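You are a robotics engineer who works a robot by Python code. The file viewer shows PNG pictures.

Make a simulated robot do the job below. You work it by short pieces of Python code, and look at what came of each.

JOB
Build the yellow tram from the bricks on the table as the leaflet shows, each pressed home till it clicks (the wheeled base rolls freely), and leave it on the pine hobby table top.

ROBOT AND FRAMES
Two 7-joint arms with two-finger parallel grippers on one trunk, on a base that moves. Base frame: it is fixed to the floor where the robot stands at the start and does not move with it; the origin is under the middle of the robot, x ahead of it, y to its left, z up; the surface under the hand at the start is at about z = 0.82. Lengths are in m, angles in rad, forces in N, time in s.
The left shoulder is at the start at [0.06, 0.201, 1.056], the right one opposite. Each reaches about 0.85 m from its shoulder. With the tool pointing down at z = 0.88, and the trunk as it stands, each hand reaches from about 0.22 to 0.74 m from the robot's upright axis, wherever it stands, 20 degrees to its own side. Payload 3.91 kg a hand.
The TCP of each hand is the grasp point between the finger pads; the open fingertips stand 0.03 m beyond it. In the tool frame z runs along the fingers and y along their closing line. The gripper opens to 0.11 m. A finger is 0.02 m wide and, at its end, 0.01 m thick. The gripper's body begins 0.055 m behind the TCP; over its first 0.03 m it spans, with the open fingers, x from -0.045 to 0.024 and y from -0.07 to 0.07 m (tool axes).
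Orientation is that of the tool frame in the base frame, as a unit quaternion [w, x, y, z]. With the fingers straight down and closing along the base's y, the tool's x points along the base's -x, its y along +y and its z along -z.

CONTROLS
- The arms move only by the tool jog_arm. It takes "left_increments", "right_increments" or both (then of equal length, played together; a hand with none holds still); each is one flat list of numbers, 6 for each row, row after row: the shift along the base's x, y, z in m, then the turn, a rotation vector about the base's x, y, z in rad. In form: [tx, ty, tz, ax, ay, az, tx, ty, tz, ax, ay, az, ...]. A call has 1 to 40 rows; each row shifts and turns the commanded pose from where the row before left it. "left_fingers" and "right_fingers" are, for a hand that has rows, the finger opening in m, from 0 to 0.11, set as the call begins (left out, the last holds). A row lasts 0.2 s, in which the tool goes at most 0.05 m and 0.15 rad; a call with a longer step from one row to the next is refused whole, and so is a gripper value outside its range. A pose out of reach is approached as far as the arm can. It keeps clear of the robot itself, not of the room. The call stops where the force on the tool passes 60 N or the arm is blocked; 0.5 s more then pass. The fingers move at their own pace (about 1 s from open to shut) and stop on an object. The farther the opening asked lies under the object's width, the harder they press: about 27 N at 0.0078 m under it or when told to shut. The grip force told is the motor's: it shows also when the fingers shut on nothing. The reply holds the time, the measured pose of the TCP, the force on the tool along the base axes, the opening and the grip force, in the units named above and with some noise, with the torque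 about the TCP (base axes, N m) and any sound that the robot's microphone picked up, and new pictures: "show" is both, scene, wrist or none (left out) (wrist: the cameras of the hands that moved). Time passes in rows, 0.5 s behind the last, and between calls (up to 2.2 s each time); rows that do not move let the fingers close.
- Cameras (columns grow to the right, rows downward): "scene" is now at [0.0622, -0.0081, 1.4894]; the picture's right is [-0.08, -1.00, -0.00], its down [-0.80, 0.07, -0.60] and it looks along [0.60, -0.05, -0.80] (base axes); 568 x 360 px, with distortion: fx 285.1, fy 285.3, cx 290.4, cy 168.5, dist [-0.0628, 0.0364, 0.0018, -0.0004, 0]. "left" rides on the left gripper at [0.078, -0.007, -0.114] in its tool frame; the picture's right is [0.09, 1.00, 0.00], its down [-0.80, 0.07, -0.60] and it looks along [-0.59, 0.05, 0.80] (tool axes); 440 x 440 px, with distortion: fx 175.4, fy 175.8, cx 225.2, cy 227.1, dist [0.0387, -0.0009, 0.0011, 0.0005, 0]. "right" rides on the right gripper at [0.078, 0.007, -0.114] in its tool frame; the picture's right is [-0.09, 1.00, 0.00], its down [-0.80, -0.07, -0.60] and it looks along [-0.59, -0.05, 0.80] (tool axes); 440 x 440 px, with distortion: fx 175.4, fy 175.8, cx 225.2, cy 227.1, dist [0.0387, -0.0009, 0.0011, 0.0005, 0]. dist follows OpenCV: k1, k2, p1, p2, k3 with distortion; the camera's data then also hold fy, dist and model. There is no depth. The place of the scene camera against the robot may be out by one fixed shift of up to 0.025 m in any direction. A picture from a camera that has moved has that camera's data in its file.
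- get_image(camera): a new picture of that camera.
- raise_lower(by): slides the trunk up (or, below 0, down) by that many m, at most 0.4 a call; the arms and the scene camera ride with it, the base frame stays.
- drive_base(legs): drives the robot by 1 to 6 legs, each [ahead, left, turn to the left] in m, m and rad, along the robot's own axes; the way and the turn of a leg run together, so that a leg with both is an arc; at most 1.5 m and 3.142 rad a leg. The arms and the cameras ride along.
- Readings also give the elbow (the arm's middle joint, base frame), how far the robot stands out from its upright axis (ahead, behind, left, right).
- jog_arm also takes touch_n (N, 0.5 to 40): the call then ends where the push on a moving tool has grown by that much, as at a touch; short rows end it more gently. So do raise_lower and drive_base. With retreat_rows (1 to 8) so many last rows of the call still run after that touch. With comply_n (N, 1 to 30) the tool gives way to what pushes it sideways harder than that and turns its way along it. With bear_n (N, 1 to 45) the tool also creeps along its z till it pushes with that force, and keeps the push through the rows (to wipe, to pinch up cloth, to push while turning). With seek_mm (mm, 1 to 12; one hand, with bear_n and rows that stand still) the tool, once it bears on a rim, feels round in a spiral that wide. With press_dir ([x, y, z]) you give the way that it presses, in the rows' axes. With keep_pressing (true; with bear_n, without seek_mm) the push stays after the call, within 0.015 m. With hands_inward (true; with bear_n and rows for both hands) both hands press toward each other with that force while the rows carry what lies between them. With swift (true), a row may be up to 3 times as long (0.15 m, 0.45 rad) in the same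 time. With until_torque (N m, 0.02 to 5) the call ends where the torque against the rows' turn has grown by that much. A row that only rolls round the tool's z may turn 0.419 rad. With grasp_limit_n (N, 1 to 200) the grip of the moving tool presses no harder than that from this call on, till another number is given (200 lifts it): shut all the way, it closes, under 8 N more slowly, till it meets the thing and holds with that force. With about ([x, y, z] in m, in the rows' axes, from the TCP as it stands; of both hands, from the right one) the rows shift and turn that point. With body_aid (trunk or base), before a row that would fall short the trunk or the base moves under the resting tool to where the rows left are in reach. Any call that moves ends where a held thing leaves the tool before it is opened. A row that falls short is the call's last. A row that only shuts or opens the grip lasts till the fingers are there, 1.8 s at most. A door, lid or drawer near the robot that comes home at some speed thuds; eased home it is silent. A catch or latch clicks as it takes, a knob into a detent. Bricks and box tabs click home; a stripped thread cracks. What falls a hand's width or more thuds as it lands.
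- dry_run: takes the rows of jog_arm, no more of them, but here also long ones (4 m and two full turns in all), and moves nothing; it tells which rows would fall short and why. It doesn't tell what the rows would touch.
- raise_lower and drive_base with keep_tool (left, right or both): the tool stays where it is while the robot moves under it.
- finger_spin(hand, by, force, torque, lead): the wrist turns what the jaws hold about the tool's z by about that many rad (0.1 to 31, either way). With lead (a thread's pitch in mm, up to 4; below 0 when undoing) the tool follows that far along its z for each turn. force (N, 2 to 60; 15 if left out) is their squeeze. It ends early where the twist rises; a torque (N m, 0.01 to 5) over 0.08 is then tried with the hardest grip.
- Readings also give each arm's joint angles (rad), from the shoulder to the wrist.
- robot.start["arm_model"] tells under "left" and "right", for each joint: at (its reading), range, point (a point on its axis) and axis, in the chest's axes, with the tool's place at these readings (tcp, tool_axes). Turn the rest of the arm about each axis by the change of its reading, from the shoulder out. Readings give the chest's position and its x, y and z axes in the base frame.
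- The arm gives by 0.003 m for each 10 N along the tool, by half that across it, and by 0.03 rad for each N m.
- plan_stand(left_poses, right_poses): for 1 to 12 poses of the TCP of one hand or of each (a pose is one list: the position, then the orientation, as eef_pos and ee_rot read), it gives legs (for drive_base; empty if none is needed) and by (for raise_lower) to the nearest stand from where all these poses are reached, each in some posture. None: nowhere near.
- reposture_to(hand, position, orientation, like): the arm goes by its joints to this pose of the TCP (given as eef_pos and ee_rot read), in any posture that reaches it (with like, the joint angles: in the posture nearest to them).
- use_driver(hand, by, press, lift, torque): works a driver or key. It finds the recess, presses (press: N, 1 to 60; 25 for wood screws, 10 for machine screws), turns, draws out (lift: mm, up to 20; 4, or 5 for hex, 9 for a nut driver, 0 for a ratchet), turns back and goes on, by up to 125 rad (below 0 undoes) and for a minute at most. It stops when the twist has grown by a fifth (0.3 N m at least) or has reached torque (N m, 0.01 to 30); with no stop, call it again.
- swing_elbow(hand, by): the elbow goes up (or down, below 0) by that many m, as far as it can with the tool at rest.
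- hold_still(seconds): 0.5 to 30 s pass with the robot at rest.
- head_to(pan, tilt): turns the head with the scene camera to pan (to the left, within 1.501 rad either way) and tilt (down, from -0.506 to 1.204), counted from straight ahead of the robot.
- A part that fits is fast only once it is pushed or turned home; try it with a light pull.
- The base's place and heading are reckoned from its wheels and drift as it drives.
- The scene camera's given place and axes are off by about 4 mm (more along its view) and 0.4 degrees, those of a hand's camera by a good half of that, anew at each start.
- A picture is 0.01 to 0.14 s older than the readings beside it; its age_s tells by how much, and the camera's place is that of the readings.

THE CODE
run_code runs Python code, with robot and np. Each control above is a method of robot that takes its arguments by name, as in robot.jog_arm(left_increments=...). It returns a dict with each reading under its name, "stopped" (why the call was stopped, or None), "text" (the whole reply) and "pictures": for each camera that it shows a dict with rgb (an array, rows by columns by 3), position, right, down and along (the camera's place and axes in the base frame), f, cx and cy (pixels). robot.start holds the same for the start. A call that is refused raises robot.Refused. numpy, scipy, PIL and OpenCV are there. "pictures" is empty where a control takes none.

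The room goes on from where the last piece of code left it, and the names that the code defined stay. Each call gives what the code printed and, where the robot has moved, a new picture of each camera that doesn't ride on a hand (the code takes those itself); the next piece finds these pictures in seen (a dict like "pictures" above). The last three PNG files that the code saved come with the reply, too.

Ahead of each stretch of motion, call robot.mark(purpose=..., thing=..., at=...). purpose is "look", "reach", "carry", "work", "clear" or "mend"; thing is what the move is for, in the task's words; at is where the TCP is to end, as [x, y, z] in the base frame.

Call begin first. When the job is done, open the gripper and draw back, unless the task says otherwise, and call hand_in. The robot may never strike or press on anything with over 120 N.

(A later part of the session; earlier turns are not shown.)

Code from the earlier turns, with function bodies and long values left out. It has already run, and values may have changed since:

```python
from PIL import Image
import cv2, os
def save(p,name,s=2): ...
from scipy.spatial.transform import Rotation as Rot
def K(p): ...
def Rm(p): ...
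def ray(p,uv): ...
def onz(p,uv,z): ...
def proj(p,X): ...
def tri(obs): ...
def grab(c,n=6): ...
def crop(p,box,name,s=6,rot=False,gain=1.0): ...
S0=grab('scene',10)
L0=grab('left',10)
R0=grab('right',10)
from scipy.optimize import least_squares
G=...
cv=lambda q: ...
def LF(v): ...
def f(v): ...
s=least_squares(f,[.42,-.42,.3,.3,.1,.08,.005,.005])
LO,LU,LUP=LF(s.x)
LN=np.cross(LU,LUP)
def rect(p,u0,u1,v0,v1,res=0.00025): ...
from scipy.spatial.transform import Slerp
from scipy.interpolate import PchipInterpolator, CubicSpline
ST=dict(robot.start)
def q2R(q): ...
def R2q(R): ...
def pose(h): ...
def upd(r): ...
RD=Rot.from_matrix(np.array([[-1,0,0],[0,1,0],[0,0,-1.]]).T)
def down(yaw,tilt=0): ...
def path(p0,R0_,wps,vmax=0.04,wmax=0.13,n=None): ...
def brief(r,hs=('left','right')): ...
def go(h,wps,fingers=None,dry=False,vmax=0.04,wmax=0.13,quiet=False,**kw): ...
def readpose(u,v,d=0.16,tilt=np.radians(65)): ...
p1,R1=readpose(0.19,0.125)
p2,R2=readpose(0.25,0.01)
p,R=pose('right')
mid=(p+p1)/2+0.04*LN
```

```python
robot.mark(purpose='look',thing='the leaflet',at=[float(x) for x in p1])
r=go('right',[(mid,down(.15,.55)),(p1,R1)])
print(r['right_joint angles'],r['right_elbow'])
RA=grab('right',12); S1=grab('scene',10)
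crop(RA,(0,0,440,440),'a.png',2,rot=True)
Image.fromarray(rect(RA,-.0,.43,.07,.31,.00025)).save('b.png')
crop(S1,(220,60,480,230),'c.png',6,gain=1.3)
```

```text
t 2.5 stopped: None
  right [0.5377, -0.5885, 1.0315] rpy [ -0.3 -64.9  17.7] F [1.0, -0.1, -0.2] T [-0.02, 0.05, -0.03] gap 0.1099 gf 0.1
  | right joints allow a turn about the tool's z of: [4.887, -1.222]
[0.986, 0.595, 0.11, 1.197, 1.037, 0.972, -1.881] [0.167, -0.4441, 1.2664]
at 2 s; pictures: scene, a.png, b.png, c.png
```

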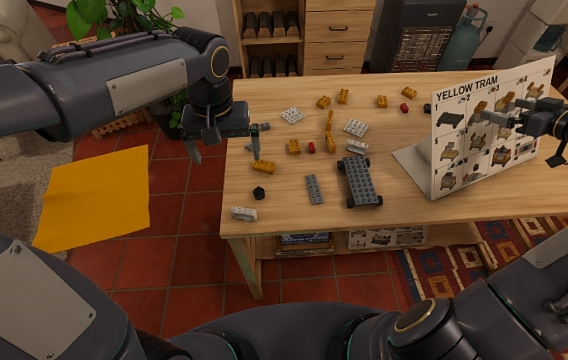

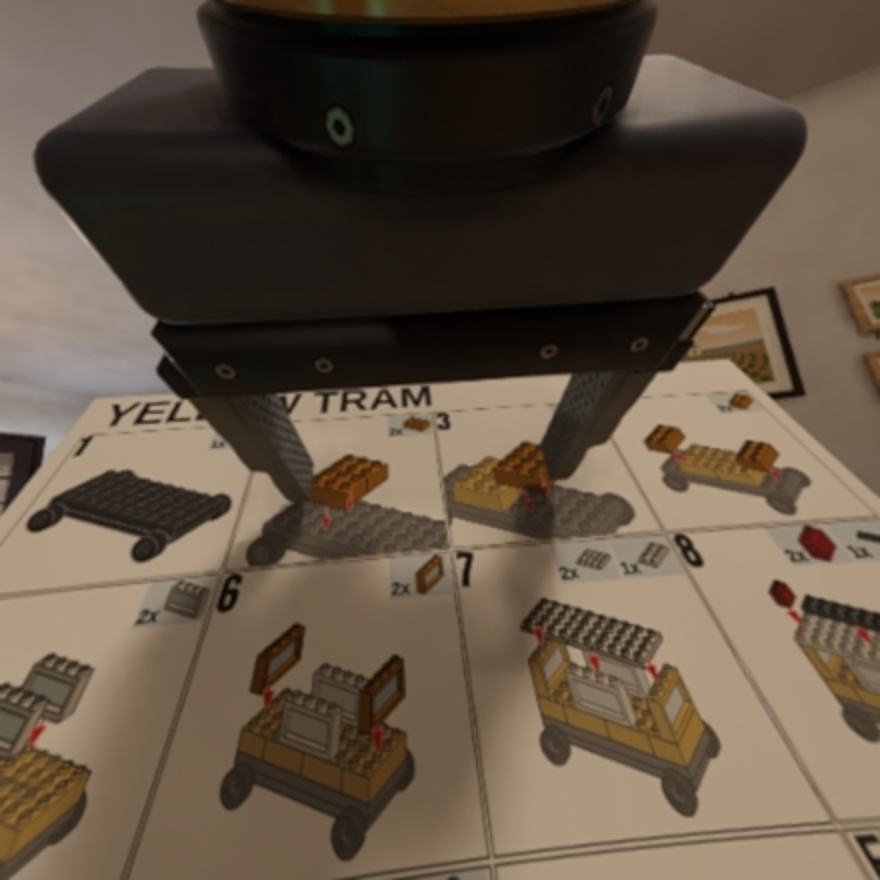

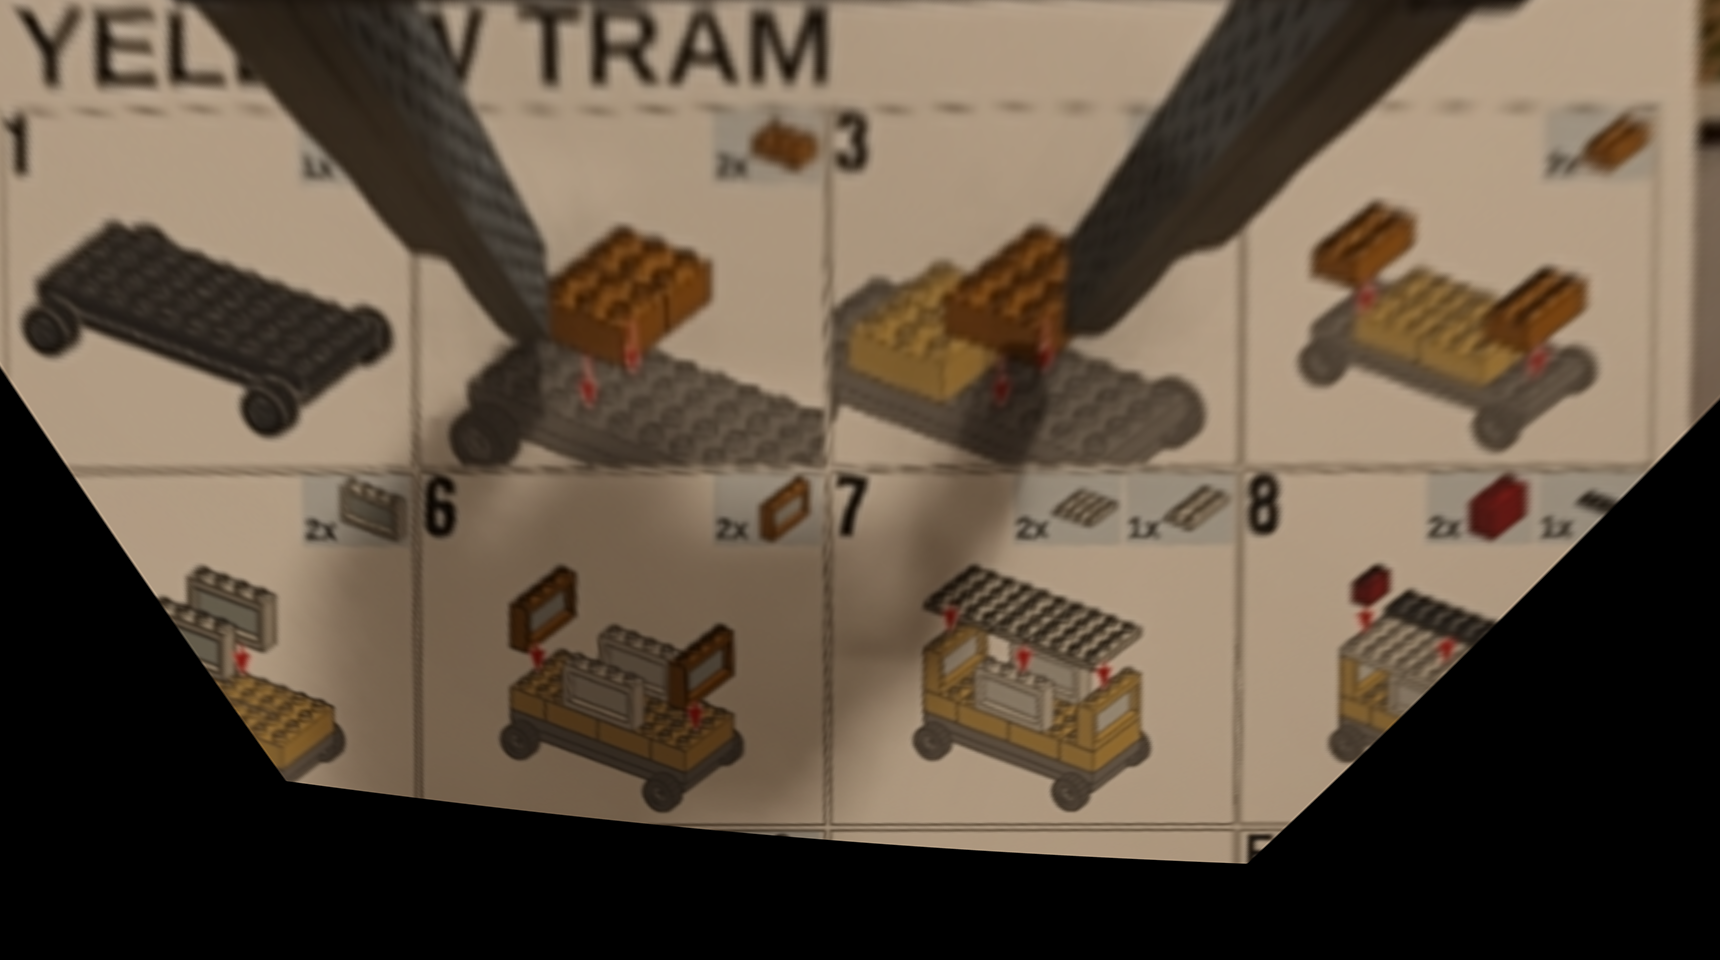

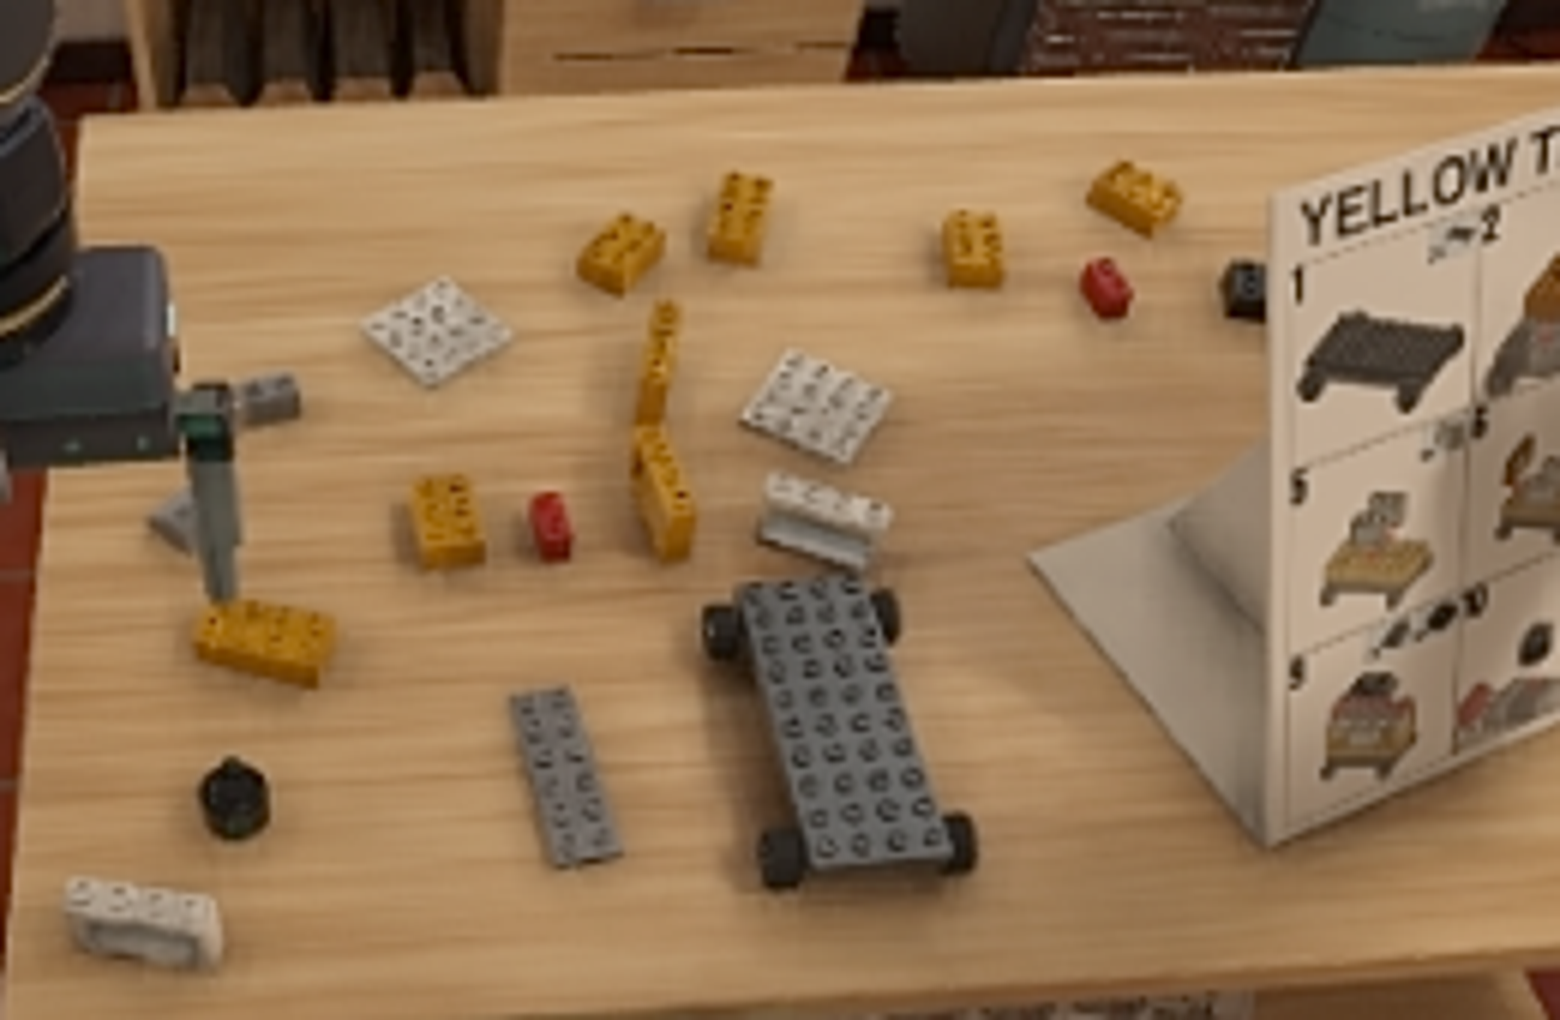

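```python
Image.fromarray(rect(RA,.1,.32,.09,.19,.000125)).save('c.png')
p2,R2=readpose(0.27,0.02,0.165)
robot.mark(purpose='look',thing='the leaflet',at=[float(x) for x in p2])
r=go('right',[(p2,R2)])
RB=grab('right',12)
crop(RB,(0,0,440,260),'a.png',4,rot=True,gain=1.2)
Image.fromarray(rect(RB,-.0,.43,-.01,.2,.00025)).save('b.png')
```

```text
t 4.5 stopped: None
  right [0.5062, -0.6815, 0.9459] rpy [  0.  -64.9  17.6] F [-0.5, 0.1, 0.5] T [-0.02, 0.0, -0.02] gap 0.1099 gf 0.1
  | right joints allow a turn about the tool's z of: [4.887, -1.222]
at 4 s; pictures: scene, c.png, a.png, b.png
```

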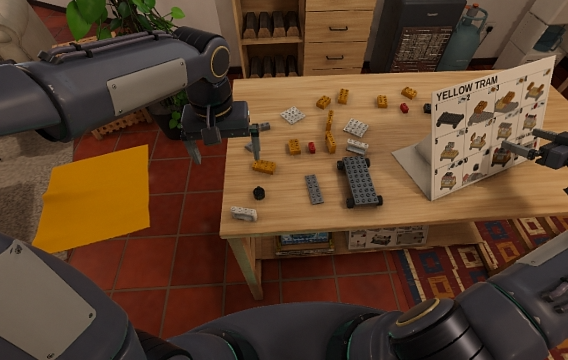

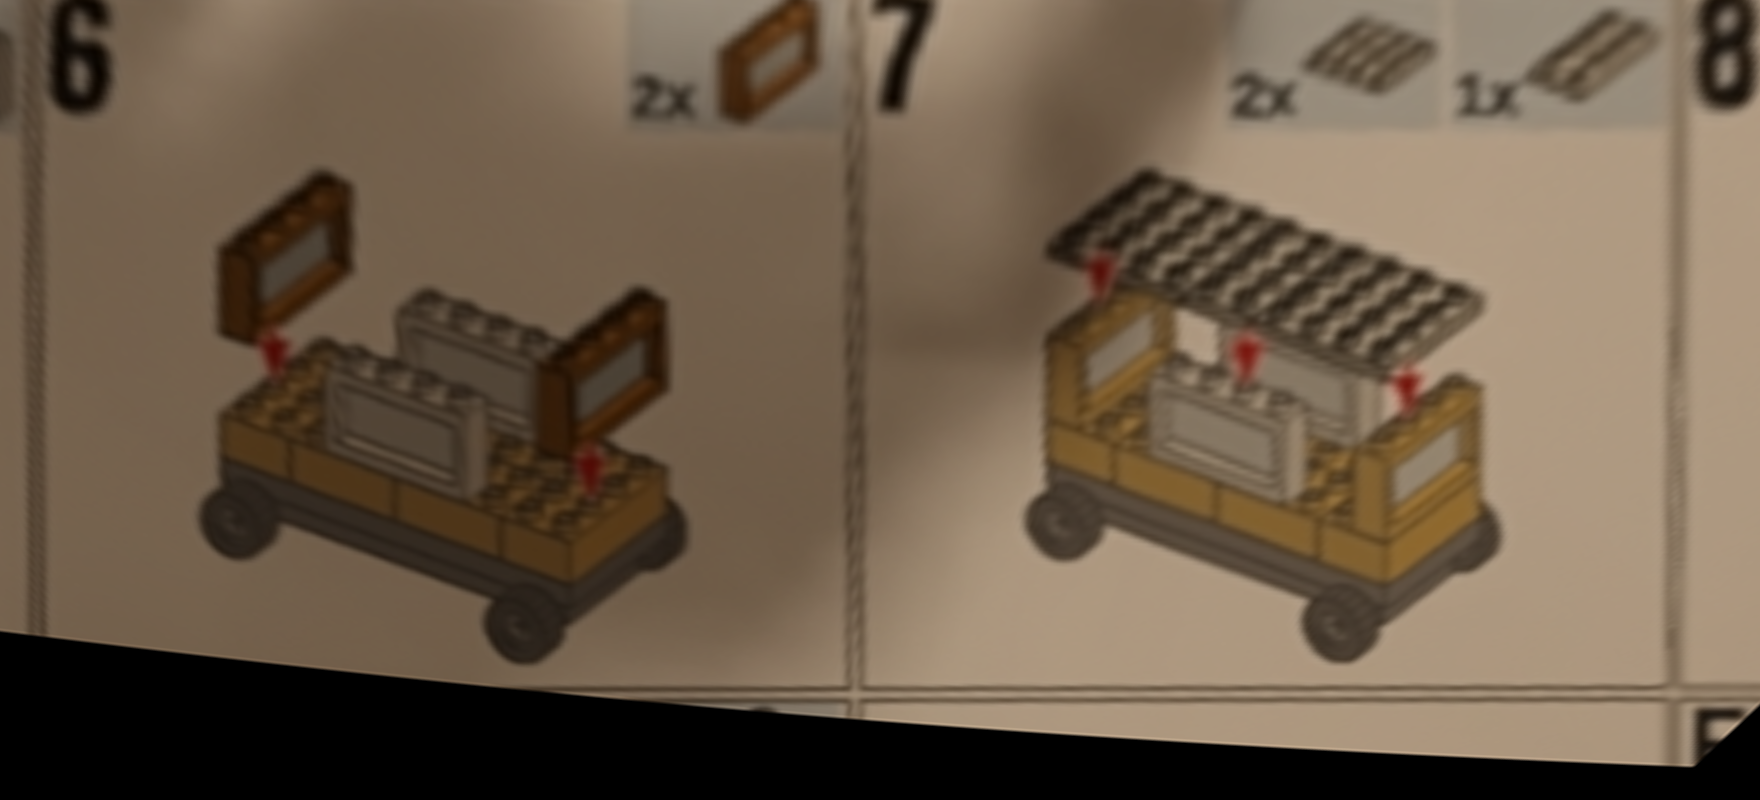

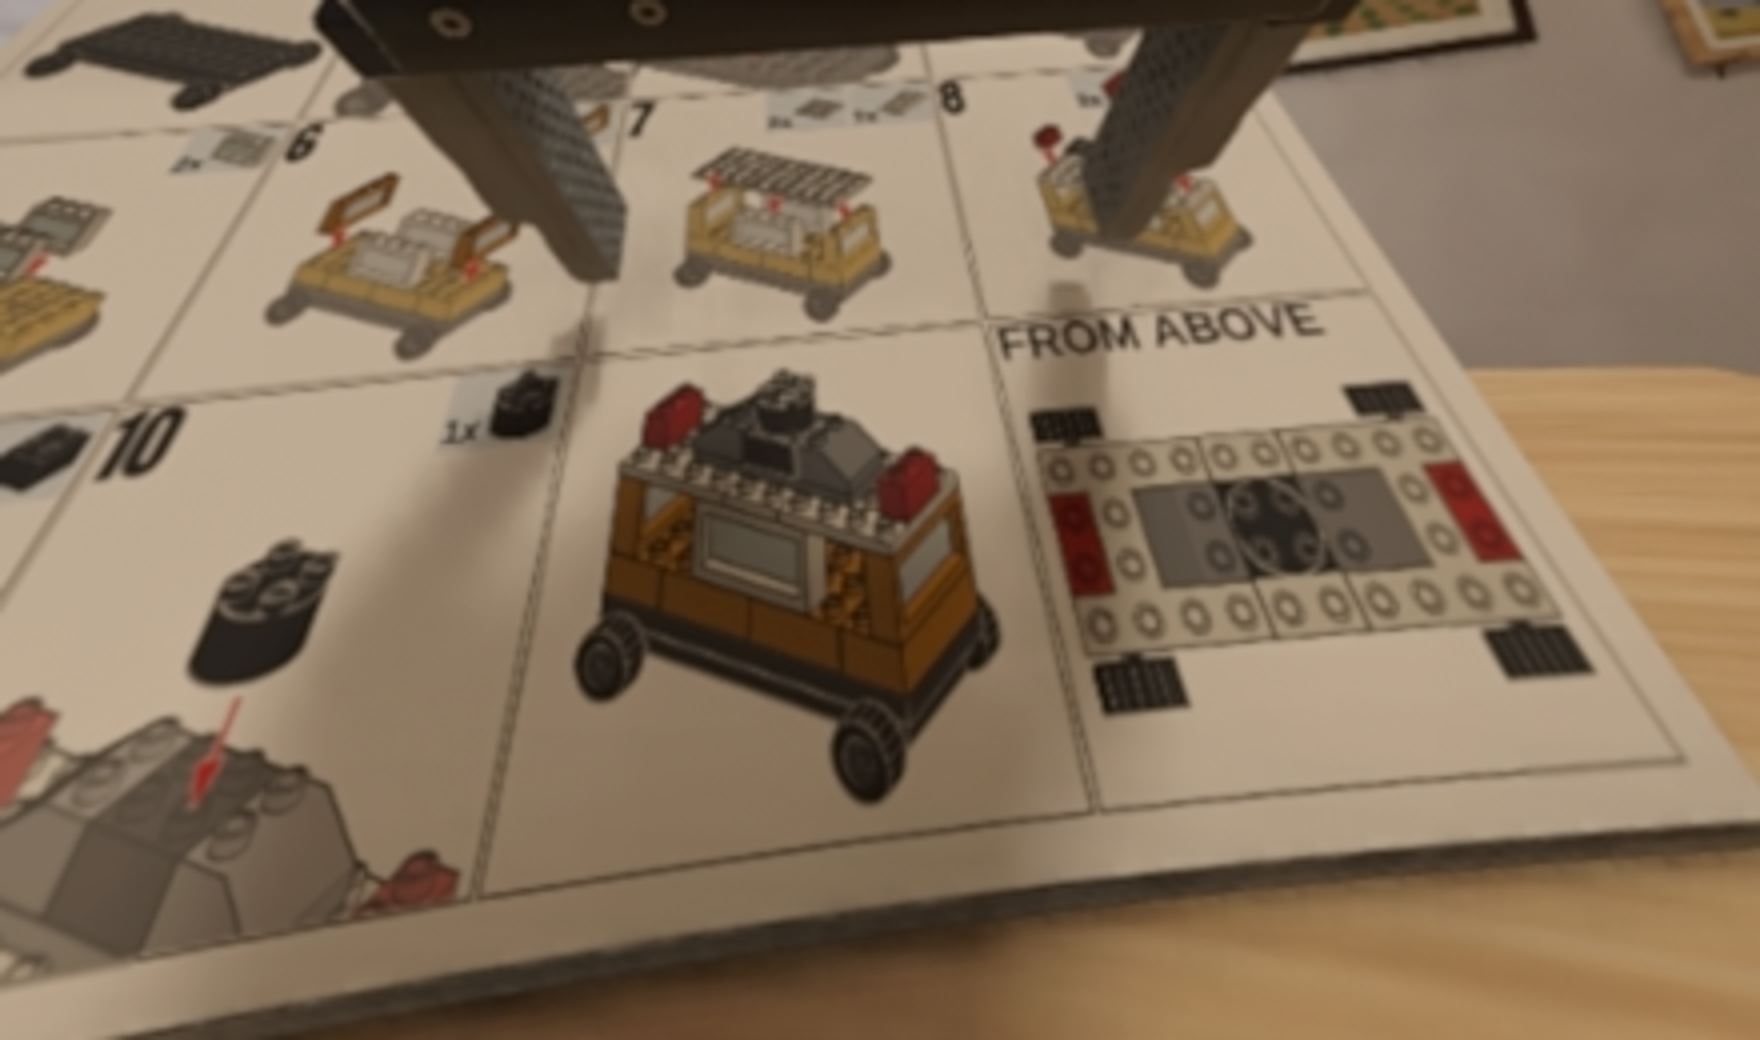

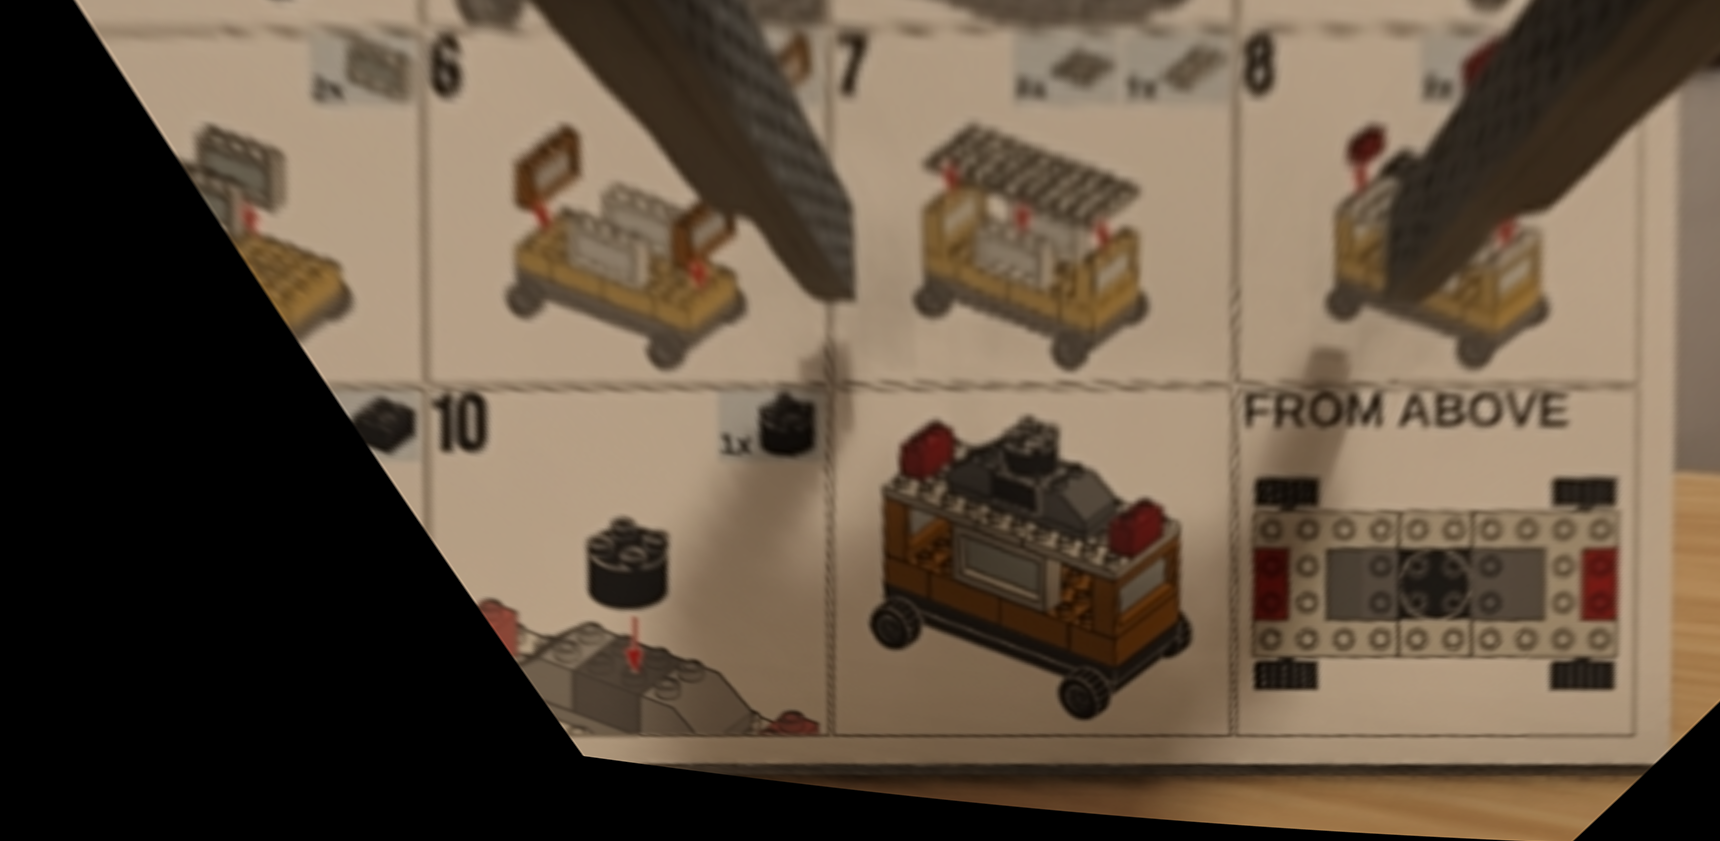

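```python
S2=grab('scene',12)
pts={'y23A':(622,245,.02),'y24B':(742,205,.02),'y23C':(975,237,.02),'y23D':(1135,190,.02),'redE':(1106,277,.02),'blkF':(1245,277,.02),'w44G':(437,330,.006),'w44H':(817,403,.006),'ywI':(660,345,.04),'ywJ':(667,472,.04),'wwK':(828,502,.04),'y23L':(445,507,.02),'redM':(550,513,.02),'slN':(268,390,.02),'slO':(180,515,.02),'y24P':(265,625,.02),'rndQ':(235,788,.02),'wwR':(143,900,.04),'g26S':(566,775,.006),'base':(845,720,.035)}
for k,(u,v,h) in pts.items(): print(k,np.round(onz(S1,[(220+u/6-.5,60+v/6-.5)],0.82+h)[0],3))
crop(S2,(0,0,568,360),'a.png',3,gain=1.3)
crop(L0,(0,100,280,320),'b.png',6,rot=True,gain=1.2)
crop(R0,(200,90,440,300),'c.png',6,rot=True,gain=1.2)
print(onz(S2,[(149,145),(149,226),(33,245),(52,166)],0.0))
print(tri([(S0,(149,145)),(L0,(690/2,506/2))]),tri([(S0,(149.5,226)),(L0,(647/2,356/2))]))
```

```text
y23A [ 0.835 -0.188  0.84 ]
y24B [ 0.866 -0.265  0.84 ]
y23C [ 0.827 -0.397  0.84 ]
y23D [ 0.864 -0.508  0.84 ]
redE [ 0.787 -0.464  0.84 ]
blkF [ 0.781 -0.546  0.84 ]
w44G [ 0.787 -0.076  0.826]
w44H [ 0.712 -0.278  0.826]
ywI [ 0.728 -0.19   0.86 ]
ywJ [ 0.637 -0.178  0.86 ]
wwK [ 0.61  -0.254  0.86 ]
y23L [ 0.64  -0.067  0.84 ]
redM [ 0.632 -0.119  0.84 ]
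slN [0.732 0.021 0.84 ]
slO [0.646 0.068 0.84 ]
y24P [0.572 0.026 0.84 ]
rndQ [0.48  0.042 0.84 ]
wwR [0.416 0.08  0.86 ]
g26S [ 0.484 -0.109  0.826]
base [ 0.484 -0.234  0.855]
[[1.46882070e+00 8.78752517e-01 2.22044605e-16]
 [8.34148977e-01 7.43736855e-01 0.00000000e+00]
 [7.69876454e-01 1.37059976e+00 0.00000000e+00]
 [1.33630973e+00 1.50449738e+00 0.00000000e+00]]
(array([0.51897319, 0.27979043, 1.00591762]), [array([-0. , -0.1]), array([-0. , -0.2])]) (array([0.57611254, 0.49400321, 0.51022845]), [array([-2.3, -1.5]), array([-2. , -1.6])])
at 4 s; pictures: a.png, b.png, c.png
```

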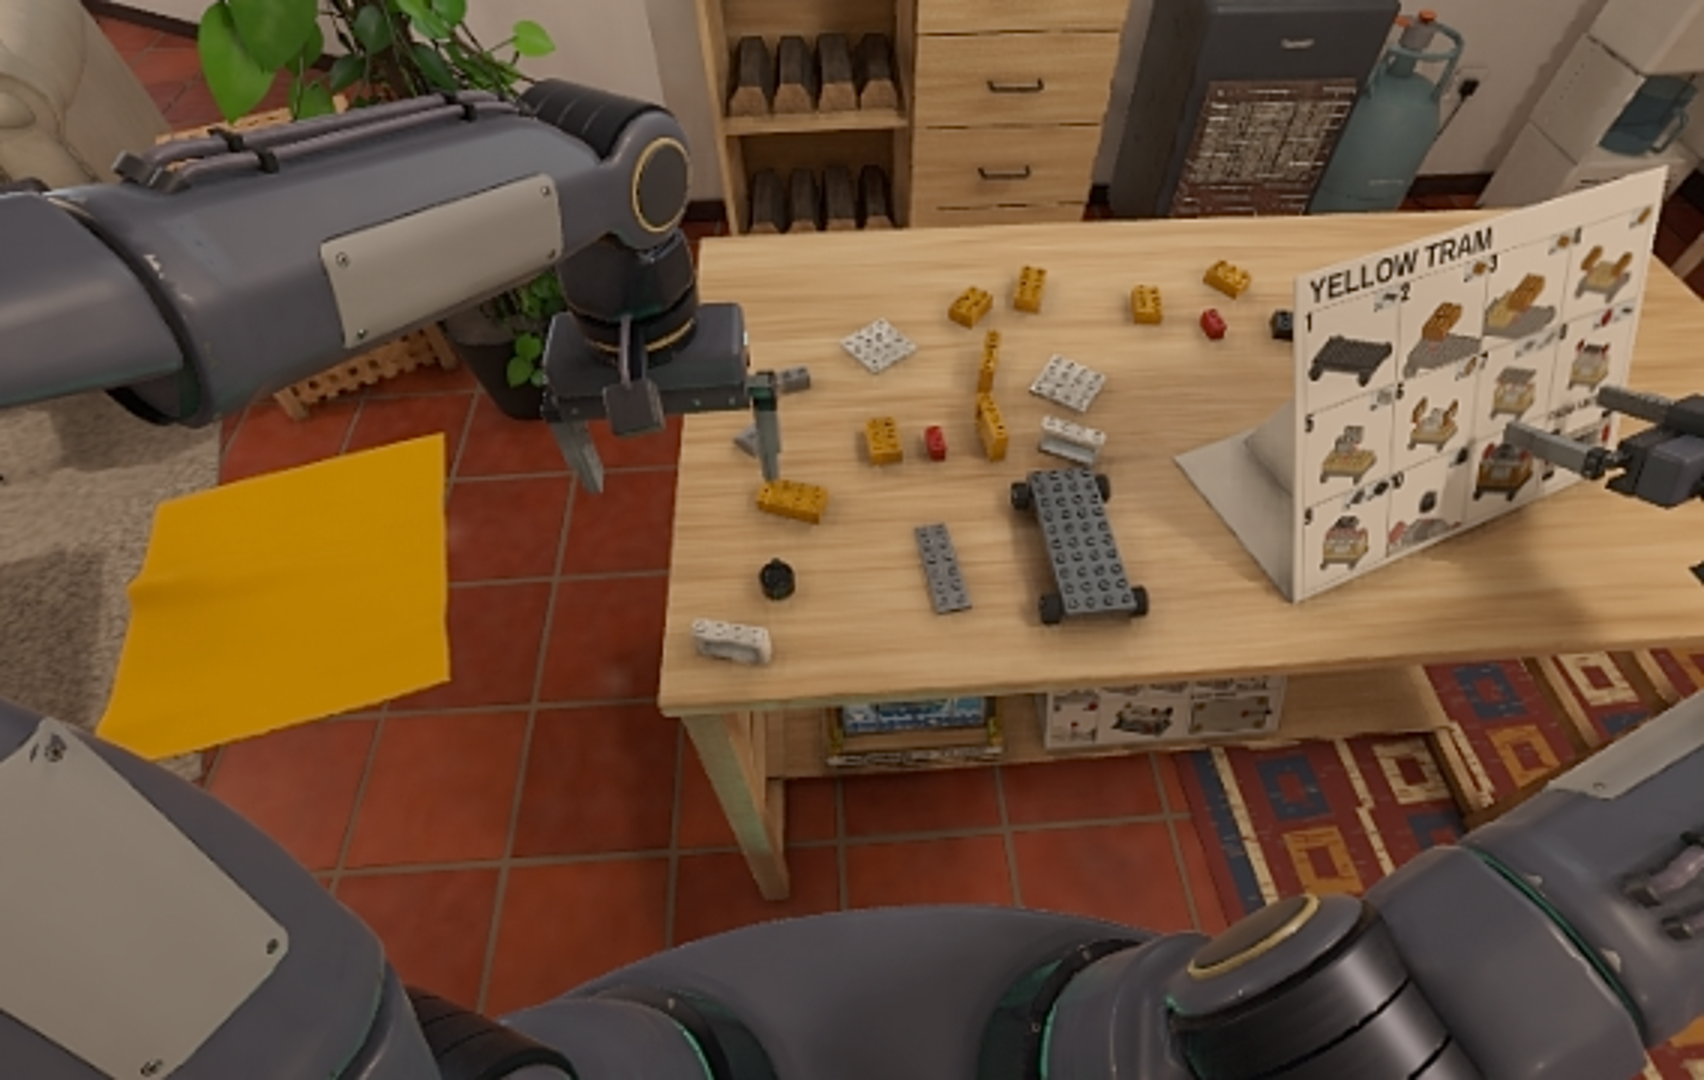

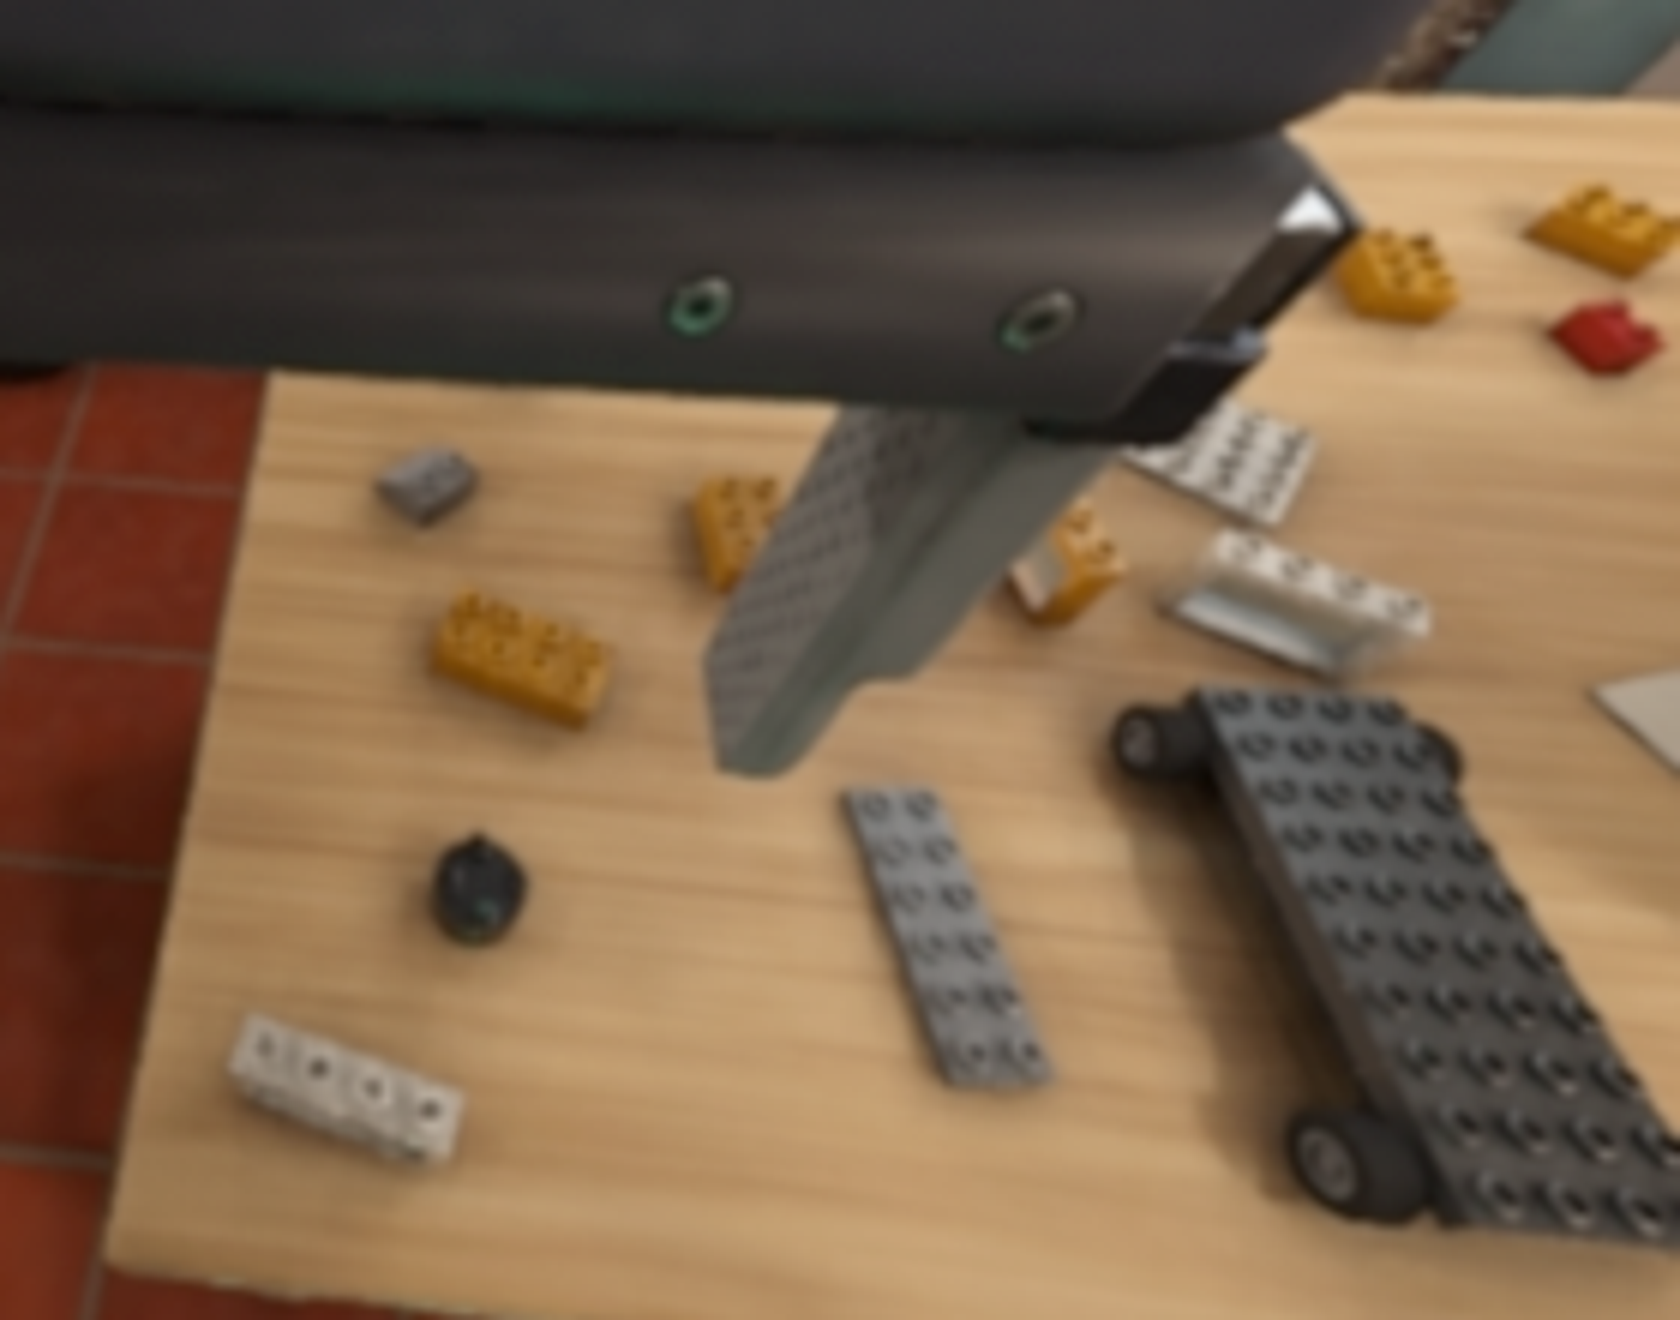

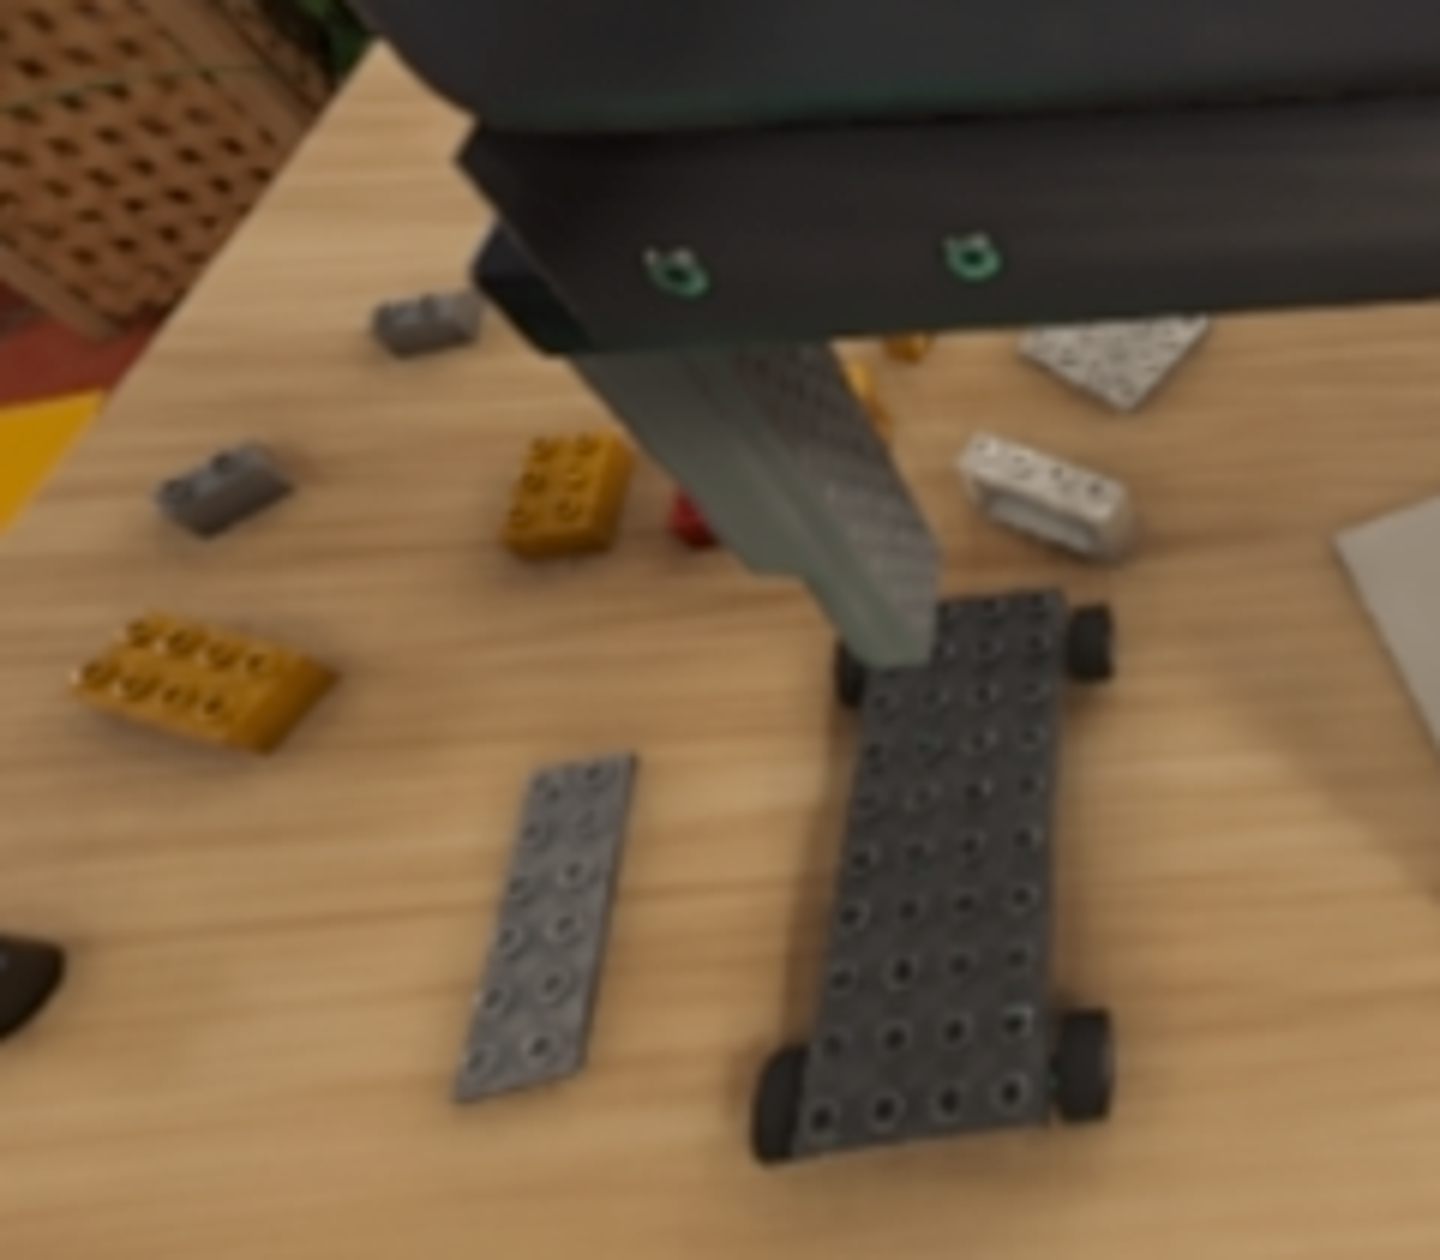

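```python
crop(L0,(100,0,320,130),'a.png',7,gain=1.5)
crop(R0,(180,0,400,130),'b.png',7,gain=1.5)
crop(S2,(200,200,520,360),'c.png',5,gain=1.5)
print(ST['stands out'])
```

```text
[0.556, 0.287, 0.332, 0.789]
at 4 s; pictures: a.png, b.png, c.png
```

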